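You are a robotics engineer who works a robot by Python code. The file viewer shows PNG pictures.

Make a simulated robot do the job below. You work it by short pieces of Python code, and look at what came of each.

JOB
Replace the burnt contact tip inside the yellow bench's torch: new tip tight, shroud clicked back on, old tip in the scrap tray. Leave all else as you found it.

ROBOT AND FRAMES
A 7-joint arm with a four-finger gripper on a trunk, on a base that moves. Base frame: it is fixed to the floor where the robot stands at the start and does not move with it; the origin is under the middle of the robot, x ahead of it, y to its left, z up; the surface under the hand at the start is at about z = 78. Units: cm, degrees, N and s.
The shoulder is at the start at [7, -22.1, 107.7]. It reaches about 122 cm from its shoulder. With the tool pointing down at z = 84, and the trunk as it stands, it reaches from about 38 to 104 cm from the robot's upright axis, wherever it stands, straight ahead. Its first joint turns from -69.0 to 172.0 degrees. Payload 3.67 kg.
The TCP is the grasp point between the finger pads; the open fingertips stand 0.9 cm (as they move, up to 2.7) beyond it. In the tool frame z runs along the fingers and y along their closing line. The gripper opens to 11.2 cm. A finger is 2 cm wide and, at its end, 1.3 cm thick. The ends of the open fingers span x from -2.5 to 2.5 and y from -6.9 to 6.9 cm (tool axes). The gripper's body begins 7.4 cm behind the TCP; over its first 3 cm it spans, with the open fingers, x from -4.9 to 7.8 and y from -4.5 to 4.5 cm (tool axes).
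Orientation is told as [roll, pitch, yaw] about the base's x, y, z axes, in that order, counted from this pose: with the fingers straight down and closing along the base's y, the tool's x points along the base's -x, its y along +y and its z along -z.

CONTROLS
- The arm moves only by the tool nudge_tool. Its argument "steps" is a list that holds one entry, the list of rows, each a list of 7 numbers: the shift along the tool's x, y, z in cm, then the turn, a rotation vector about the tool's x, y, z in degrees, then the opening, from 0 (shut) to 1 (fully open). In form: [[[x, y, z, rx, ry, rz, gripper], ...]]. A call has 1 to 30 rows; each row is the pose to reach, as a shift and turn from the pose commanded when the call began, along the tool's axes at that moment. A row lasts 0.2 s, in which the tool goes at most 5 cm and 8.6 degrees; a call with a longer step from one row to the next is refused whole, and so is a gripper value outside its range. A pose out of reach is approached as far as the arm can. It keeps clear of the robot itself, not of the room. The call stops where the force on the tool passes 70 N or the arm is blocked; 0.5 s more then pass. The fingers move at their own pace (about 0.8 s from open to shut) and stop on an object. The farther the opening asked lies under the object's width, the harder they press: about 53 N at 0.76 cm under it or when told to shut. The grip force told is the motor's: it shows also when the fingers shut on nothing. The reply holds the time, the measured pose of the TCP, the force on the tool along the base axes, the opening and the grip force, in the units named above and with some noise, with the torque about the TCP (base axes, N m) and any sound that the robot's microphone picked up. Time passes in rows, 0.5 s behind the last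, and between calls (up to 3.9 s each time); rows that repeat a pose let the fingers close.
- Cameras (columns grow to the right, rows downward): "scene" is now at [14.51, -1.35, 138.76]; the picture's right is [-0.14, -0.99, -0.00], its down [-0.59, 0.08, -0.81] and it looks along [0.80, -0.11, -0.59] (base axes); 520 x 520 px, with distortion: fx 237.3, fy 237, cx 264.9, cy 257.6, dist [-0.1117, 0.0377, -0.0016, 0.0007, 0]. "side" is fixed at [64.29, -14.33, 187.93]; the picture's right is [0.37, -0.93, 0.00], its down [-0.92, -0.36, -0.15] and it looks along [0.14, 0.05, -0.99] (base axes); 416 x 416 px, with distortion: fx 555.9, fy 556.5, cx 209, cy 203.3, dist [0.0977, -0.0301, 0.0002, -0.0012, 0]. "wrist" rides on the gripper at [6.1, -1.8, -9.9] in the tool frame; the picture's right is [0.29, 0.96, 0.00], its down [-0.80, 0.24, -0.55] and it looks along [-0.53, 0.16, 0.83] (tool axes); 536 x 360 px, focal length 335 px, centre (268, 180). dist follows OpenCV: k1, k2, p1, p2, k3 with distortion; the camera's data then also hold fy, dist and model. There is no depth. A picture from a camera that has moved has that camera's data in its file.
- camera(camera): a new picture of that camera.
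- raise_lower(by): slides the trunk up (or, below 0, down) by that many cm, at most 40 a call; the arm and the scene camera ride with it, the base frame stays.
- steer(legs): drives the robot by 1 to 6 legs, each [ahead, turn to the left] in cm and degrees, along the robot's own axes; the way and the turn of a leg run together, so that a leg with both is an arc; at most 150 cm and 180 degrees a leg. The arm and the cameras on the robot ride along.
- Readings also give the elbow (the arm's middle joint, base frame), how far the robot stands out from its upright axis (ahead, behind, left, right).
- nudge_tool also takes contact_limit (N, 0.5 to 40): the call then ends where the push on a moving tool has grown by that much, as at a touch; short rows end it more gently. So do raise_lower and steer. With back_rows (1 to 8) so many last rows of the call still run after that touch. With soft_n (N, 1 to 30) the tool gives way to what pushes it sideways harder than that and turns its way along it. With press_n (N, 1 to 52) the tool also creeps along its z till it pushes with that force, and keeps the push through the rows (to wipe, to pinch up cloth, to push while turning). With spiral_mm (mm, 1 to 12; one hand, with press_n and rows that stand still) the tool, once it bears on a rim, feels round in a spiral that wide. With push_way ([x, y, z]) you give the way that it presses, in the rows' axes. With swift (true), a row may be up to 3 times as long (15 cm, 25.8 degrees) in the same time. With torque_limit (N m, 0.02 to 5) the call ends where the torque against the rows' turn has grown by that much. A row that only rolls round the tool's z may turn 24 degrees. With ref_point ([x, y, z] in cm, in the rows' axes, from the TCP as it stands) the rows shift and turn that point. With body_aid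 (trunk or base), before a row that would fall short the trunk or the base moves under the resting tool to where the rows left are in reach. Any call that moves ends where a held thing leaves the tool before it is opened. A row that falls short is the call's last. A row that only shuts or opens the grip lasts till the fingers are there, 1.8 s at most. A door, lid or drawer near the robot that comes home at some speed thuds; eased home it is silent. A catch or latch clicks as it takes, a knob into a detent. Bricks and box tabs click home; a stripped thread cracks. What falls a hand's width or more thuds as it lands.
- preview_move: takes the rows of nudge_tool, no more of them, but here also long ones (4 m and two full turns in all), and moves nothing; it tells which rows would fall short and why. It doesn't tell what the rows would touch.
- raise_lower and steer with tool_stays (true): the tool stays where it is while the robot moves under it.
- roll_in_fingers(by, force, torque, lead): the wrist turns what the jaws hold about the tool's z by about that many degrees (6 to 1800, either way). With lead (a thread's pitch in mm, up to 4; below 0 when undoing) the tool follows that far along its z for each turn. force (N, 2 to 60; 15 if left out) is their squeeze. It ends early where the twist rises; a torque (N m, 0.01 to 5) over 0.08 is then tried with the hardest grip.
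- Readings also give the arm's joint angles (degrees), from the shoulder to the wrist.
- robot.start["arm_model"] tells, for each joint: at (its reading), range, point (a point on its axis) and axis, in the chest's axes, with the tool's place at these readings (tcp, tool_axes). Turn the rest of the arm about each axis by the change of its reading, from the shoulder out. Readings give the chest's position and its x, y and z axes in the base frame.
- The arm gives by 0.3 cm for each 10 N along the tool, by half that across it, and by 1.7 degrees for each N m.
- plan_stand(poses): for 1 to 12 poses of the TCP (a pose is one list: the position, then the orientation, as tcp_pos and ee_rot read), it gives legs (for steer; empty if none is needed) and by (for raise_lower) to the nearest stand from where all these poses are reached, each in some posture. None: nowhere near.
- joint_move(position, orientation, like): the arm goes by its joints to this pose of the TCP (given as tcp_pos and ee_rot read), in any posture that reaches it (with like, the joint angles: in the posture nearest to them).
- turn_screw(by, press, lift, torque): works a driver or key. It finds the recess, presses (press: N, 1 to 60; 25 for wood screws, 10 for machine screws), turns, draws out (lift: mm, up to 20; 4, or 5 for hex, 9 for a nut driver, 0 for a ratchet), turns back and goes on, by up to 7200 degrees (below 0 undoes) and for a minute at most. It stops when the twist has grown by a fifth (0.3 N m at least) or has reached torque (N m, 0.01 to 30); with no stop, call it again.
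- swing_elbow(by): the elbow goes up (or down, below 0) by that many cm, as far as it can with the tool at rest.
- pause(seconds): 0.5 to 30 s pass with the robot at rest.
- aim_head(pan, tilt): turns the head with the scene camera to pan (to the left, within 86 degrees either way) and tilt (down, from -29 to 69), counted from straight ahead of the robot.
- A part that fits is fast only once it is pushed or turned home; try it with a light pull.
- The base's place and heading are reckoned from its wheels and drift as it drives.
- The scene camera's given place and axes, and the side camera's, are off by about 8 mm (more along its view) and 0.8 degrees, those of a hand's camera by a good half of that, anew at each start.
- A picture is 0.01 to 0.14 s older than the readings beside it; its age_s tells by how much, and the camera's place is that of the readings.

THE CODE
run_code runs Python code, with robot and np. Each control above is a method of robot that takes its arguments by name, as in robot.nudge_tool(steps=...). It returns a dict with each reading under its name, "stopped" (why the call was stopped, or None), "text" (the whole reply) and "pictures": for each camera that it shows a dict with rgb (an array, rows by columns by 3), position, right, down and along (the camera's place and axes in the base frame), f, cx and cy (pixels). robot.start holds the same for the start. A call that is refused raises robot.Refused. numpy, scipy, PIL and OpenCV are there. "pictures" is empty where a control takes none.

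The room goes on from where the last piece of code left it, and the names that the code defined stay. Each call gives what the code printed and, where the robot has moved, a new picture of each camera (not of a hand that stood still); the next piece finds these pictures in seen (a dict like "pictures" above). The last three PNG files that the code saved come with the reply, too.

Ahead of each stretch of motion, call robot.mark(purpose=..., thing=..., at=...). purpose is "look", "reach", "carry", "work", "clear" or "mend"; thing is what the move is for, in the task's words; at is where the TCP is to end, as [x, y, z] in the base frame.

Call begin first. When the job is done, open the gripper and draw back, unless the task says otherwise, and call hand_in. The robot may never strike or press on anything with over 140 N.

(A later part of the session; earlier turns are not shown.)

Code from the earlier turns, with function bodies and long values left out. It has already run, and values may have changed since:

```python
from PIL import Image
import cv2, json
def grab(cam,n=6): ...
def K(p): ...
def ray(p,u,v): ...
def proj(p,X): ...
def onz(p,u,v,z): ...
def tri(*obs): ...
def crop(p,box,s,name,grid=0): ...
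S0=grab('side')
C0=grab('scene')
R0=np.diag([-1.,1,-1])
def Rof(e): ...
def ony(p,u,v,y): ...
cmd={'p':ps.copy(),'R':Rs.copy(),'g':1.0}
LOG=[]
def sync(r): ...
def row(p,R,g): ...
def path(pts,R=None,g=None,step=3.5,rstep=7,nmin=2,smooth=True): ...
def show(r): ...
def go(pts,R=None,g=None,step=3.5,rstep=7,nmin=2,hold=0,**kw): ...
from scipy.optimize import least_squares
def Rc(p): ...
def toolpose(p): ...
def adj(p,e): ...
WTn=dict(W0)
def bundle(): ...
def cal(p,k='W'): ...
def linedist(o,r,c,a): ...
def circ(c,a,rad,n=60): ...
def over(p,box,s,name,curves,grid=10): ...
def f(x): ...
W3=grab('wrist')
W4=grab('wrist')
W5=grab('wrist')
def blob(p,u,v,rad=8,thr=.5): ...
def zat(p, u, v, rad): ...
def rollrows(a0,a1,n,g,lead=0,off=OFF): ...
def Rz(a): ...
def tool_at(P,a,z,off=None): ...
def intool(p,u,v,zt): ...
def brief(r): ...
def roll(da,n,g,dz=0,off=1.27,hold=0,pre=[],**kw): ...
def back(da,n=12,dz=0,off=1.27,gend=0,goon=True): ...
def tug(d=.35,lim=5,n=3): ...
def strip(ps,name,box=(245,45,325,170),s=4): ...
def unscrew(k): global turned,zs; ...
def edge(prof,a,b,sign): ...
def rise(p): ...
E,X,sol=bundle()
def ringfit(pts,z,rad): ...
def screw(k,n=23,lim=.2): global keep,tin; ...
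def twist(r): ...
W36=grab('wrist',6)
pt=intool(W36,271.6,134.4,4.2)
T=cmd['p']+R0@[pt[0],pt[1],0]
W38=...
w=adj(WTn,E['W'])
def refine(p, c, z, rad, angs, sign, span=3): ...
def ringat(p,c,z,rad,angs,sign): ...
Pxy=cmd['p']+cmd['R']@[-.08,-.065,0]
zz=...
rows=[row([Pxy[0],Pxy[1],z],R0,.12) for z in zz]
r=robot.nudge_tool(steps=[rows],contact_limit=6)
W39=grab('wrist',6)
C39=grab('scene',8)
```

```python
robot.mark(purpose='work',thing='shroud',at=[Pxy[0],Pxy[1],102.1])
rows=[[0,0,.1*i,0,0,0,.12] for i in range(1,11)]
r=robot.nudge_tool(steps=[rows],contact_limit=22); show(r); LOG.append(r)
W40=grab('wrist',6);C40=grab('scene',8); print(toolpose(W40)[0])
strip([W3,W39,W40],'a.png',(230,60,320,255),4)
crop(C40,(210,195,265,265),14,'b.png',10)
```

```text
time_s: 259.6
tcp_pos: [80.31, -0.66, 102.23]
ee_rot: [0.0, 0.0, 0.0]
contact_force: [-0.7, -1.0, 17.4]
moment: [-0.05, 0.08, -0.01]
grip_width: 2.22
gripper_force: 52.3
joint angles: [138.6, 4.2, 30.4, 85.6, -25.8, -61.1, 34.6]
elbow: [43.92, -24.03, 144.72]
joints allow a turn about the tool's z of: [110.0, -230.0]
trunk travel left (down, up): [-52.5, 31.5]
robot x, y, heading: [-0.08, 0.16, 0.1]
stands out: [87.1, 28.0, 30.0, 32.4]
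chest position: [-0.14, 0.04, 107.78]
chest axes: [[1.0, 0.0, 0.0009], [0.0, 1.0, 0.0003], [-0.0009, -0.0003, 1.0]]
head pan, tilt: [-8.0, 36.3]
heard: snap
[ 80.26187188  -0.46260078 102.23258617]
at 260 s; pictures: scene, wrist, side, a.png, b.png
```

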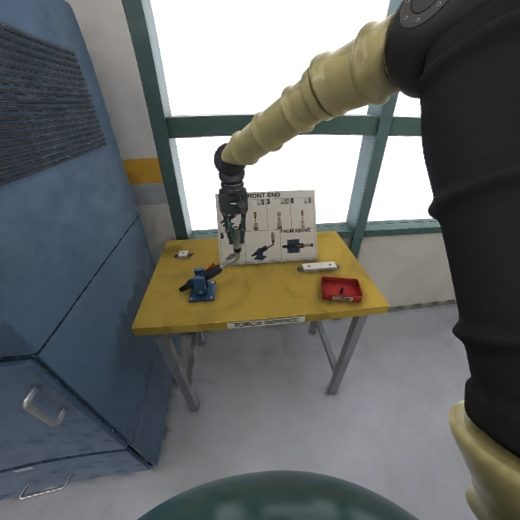

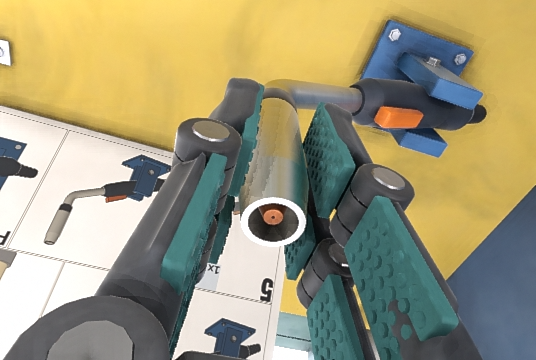

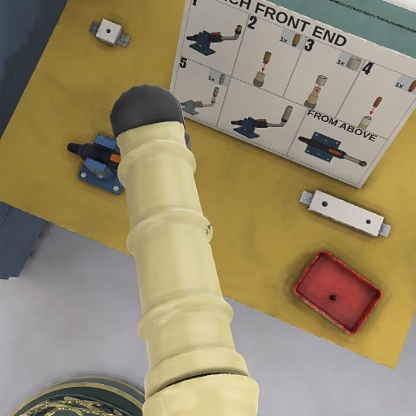

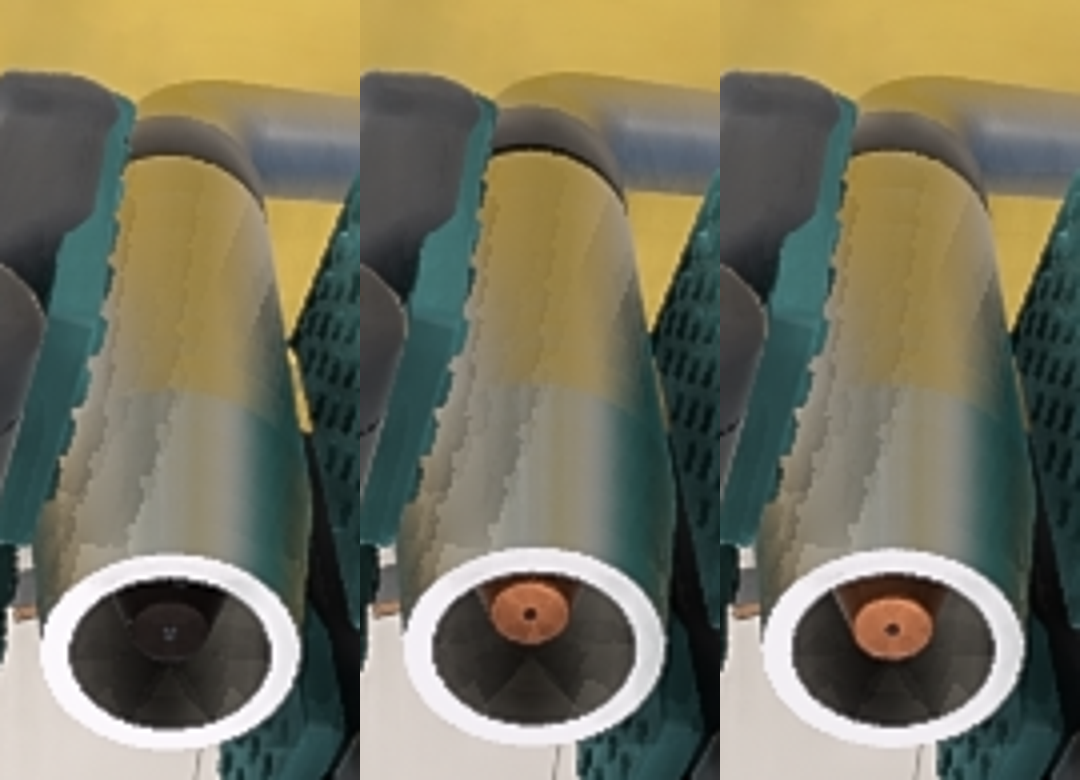

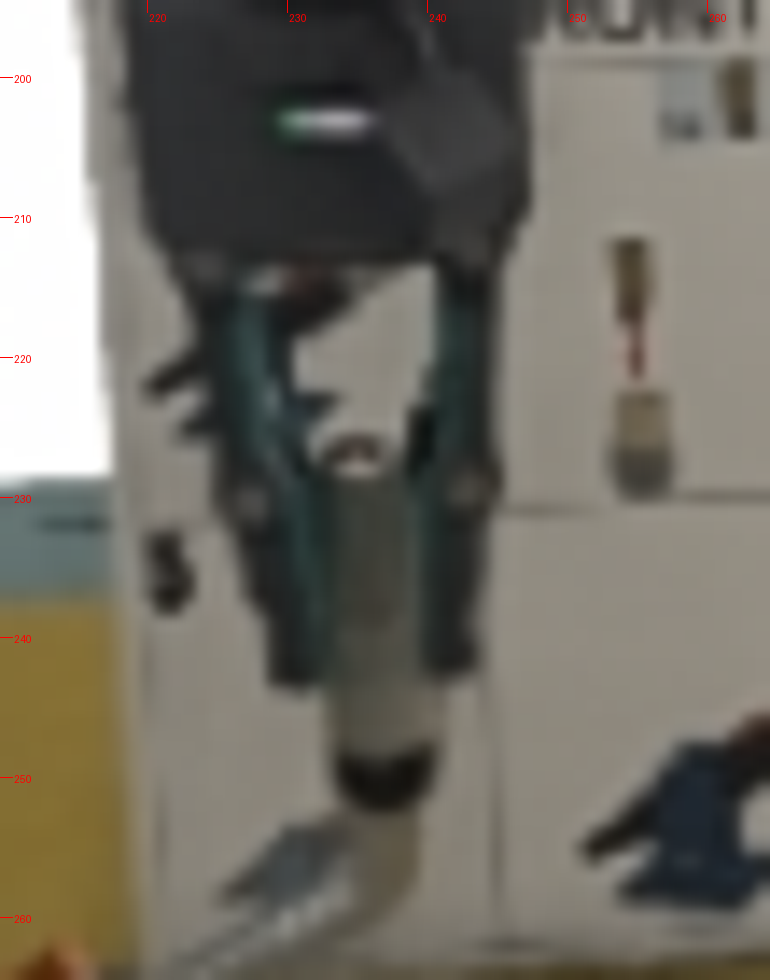

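```python
cmd['p']=np.array([Pxy[0],Pxy[1],101.3])
robot.mark(purpose='work',thing='shroud',at=[Pxy[0],Pxy[1],102.25])
rows=[[0,0,-d,0,0,0,.12] for d in (.4,.75,.95,1.05,1.05,1.05)]
r=robot.nudge_tool(steps=[rows]); brief(r); LOG.append(r); cmd['p'][2]+=1.05
W41=grab('wrist',6); strip([W3,W40,W41],'a.png',(230,60,320,255),4)
```

```text
{'time_s': 260.9, 'tcp_pos': [80.31, -0.66, 102.23], 'ee_rot': [-0.1, 0.1, 0.0], 'contact_force': [-0.9, -1.3, -5.2], 'mean force': [-1.82, -1.26, -4.93], 'moment': [0.05, -0.04, -0.02], 'grip_width': 2.22, 'gripper_force': 52.1, 'stopped': None} [] [138.8, 4.1, 30.3, 85.7, -25.7, -61.1, 34.6]
at 261 s; pictures: scene, wrist, side, a.png
```

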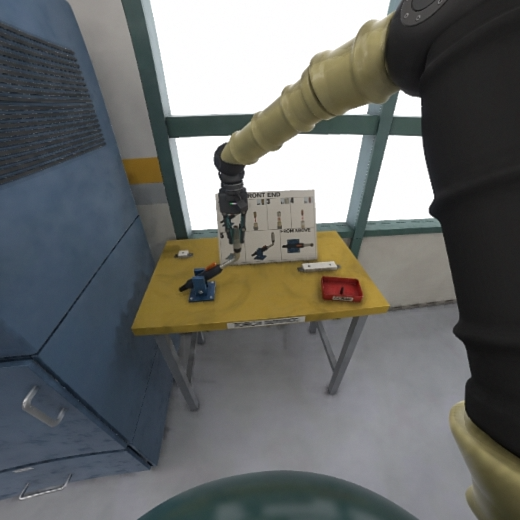

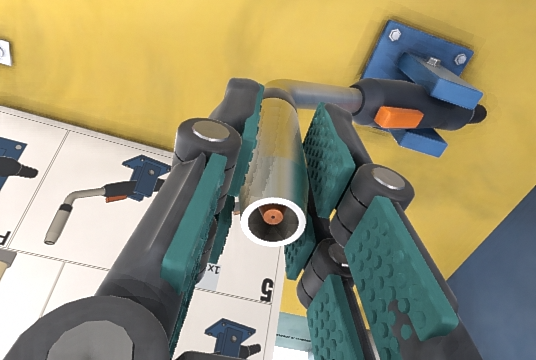

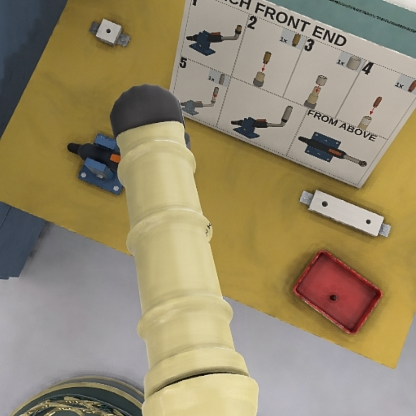

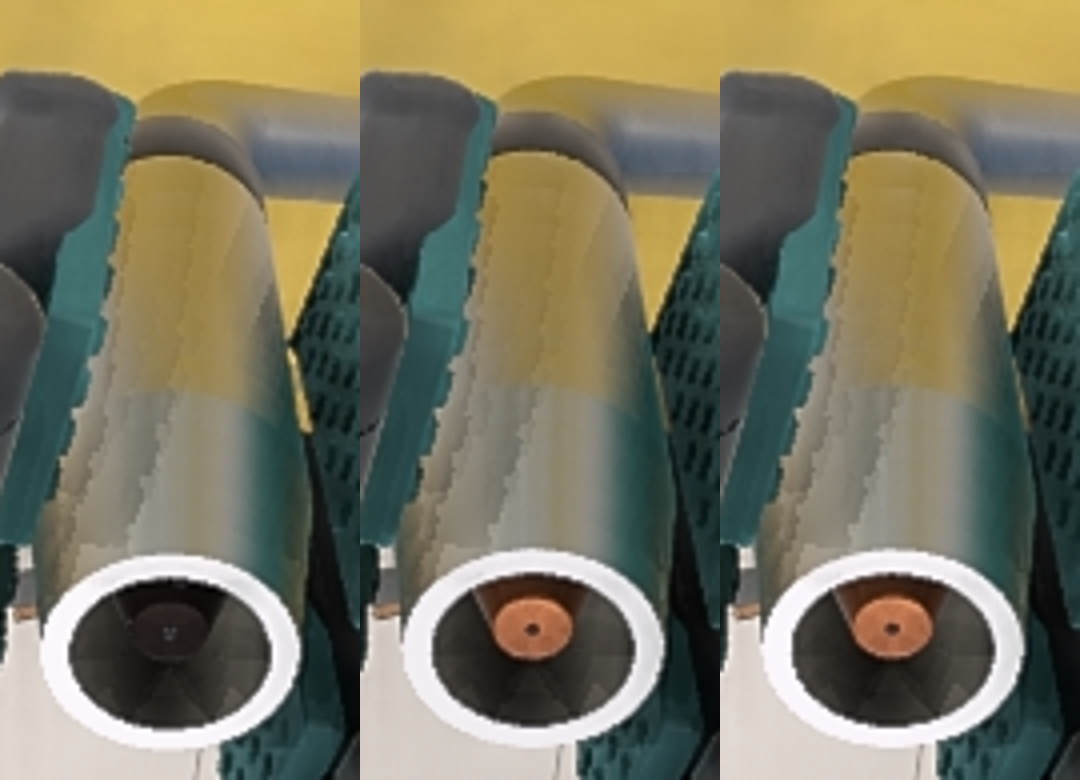

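```python
T=[64,0,121]
robot.mark(purpose='clear',thing='shroud',at=T)
cmd['g']=.42
rows,p,R,g=path([[Pxy[0],Pxy[1],113],T],R0,1,step=4)
r=robot.nudge_tool(steps=[[[0,0,0,0,0,0,.42]]+rows]); show(r); cmd.update(p=np.array(T,float),g=1)
WF=grab('wrist',8);CF=grab('scene',10);SF=grab('side',8)
Image.fromarray(np.vstack([np.array(Image.fromarray(q['rgb']).crop((160,180,390,330)).resize((1035,675),Image.BICUBIC)) for q in (C0,CF)])).save('a.png')
crop(WF,(140,80,380,270),4,'b.png')
Image.fromarray(np.hstack([S0['rgb'],SF['rgb']])).resize((1664,832),Image.BICUBIC).save('c.png')
```

```text
time_s: 264.6
tcp_pos: [63.95, -0.1, 121.03]
ee_rot: [0.0, -0.1, -0.1]
contact_force: [-1.1, -0.6, -0.1]
moment: [0.05, -0.01, -0.03]
grip_width: 11.03
gripper_force: 0.1
joint angles: [160.6, 9.2, 35.8, 98.9, -19.6, -71.1, 39.1]
elbow: [27.03, -28.14, 155.49]
joints allow a turn about the tool's z of: [150.0, -250.0]
trunk travel left (down, up): [-52.5, 31.5]
robot x, y, heading: [-0.08, 0.16, 0.1]
stands out: [70.2, 28.0, 30.0, 36.7]
chest position: [-0.13, -0.06, 107.72]
chest axes: [[1.0, 0.0, 0.0], [0.0, 1.0, 0.0005], [0.0, -0.0005, 1.0]]
head pan, tilt: [-8.0, 36.3]
at 265 s; pictures: scene, wrist, side, a.png, b.png, c.png
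```

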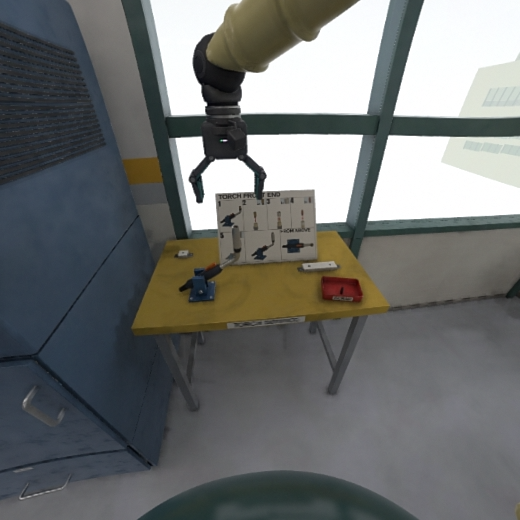

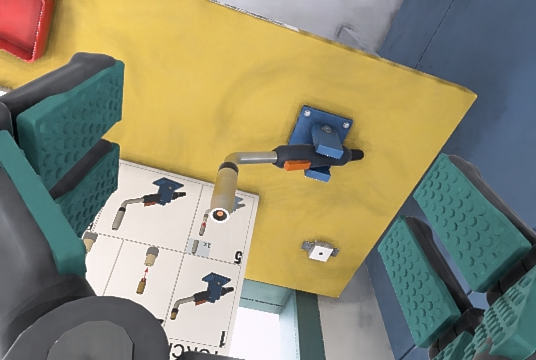

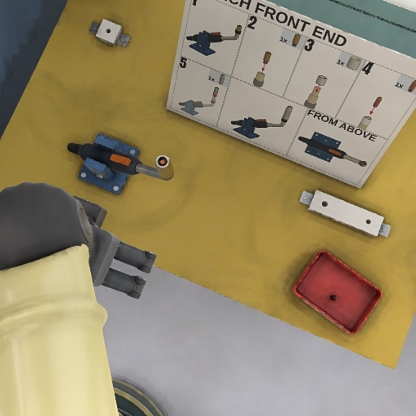

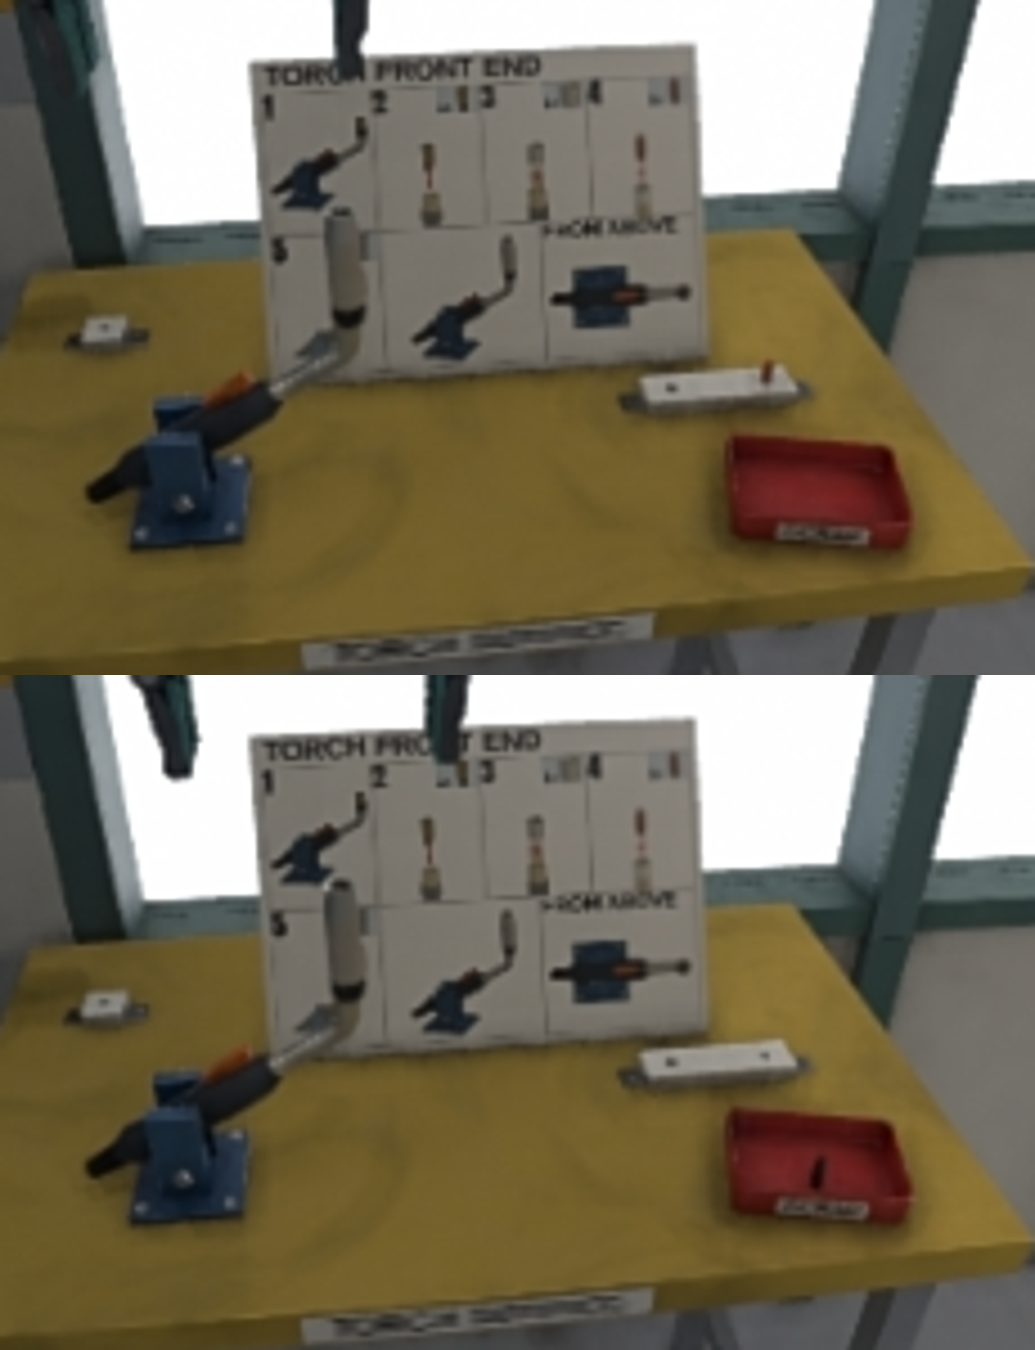

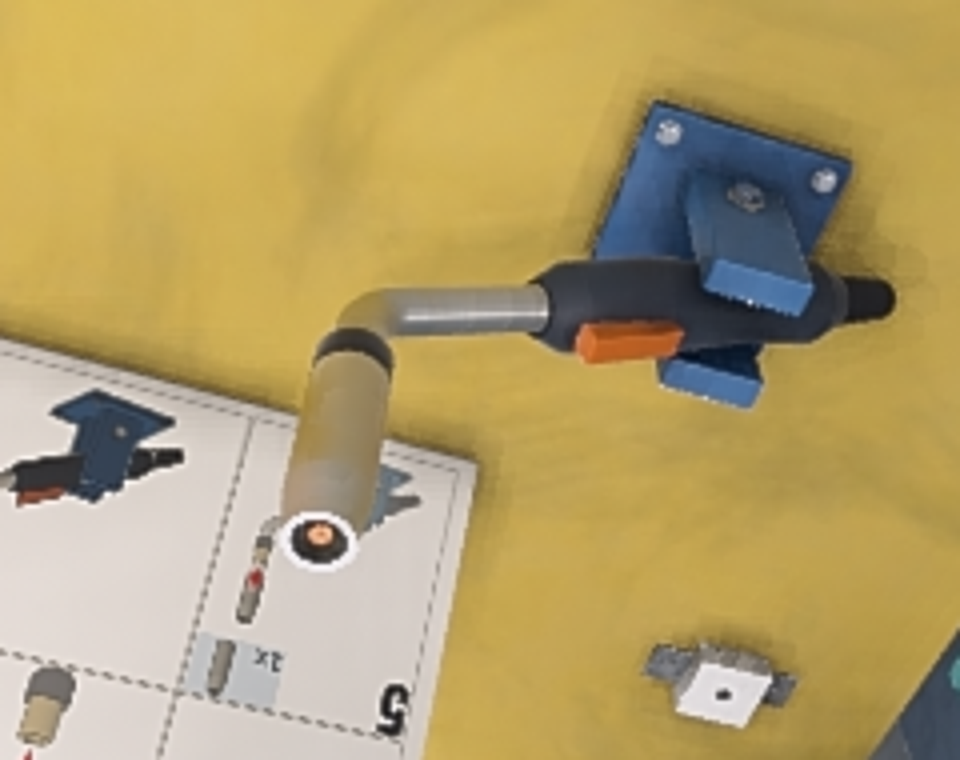

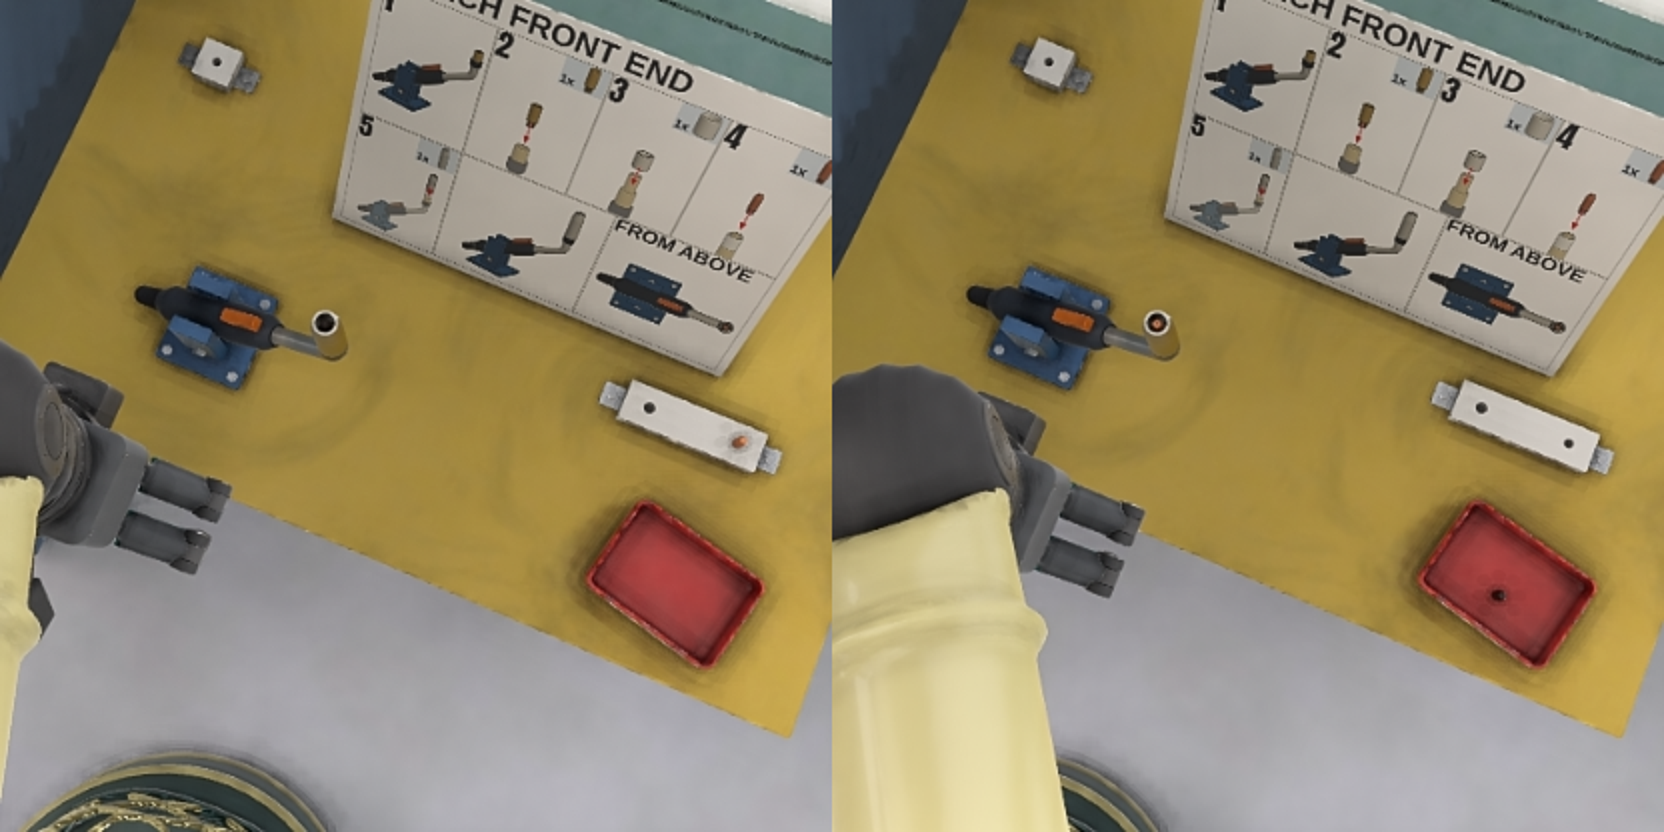

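Request:
hand_in()

```text
Handed in.
```

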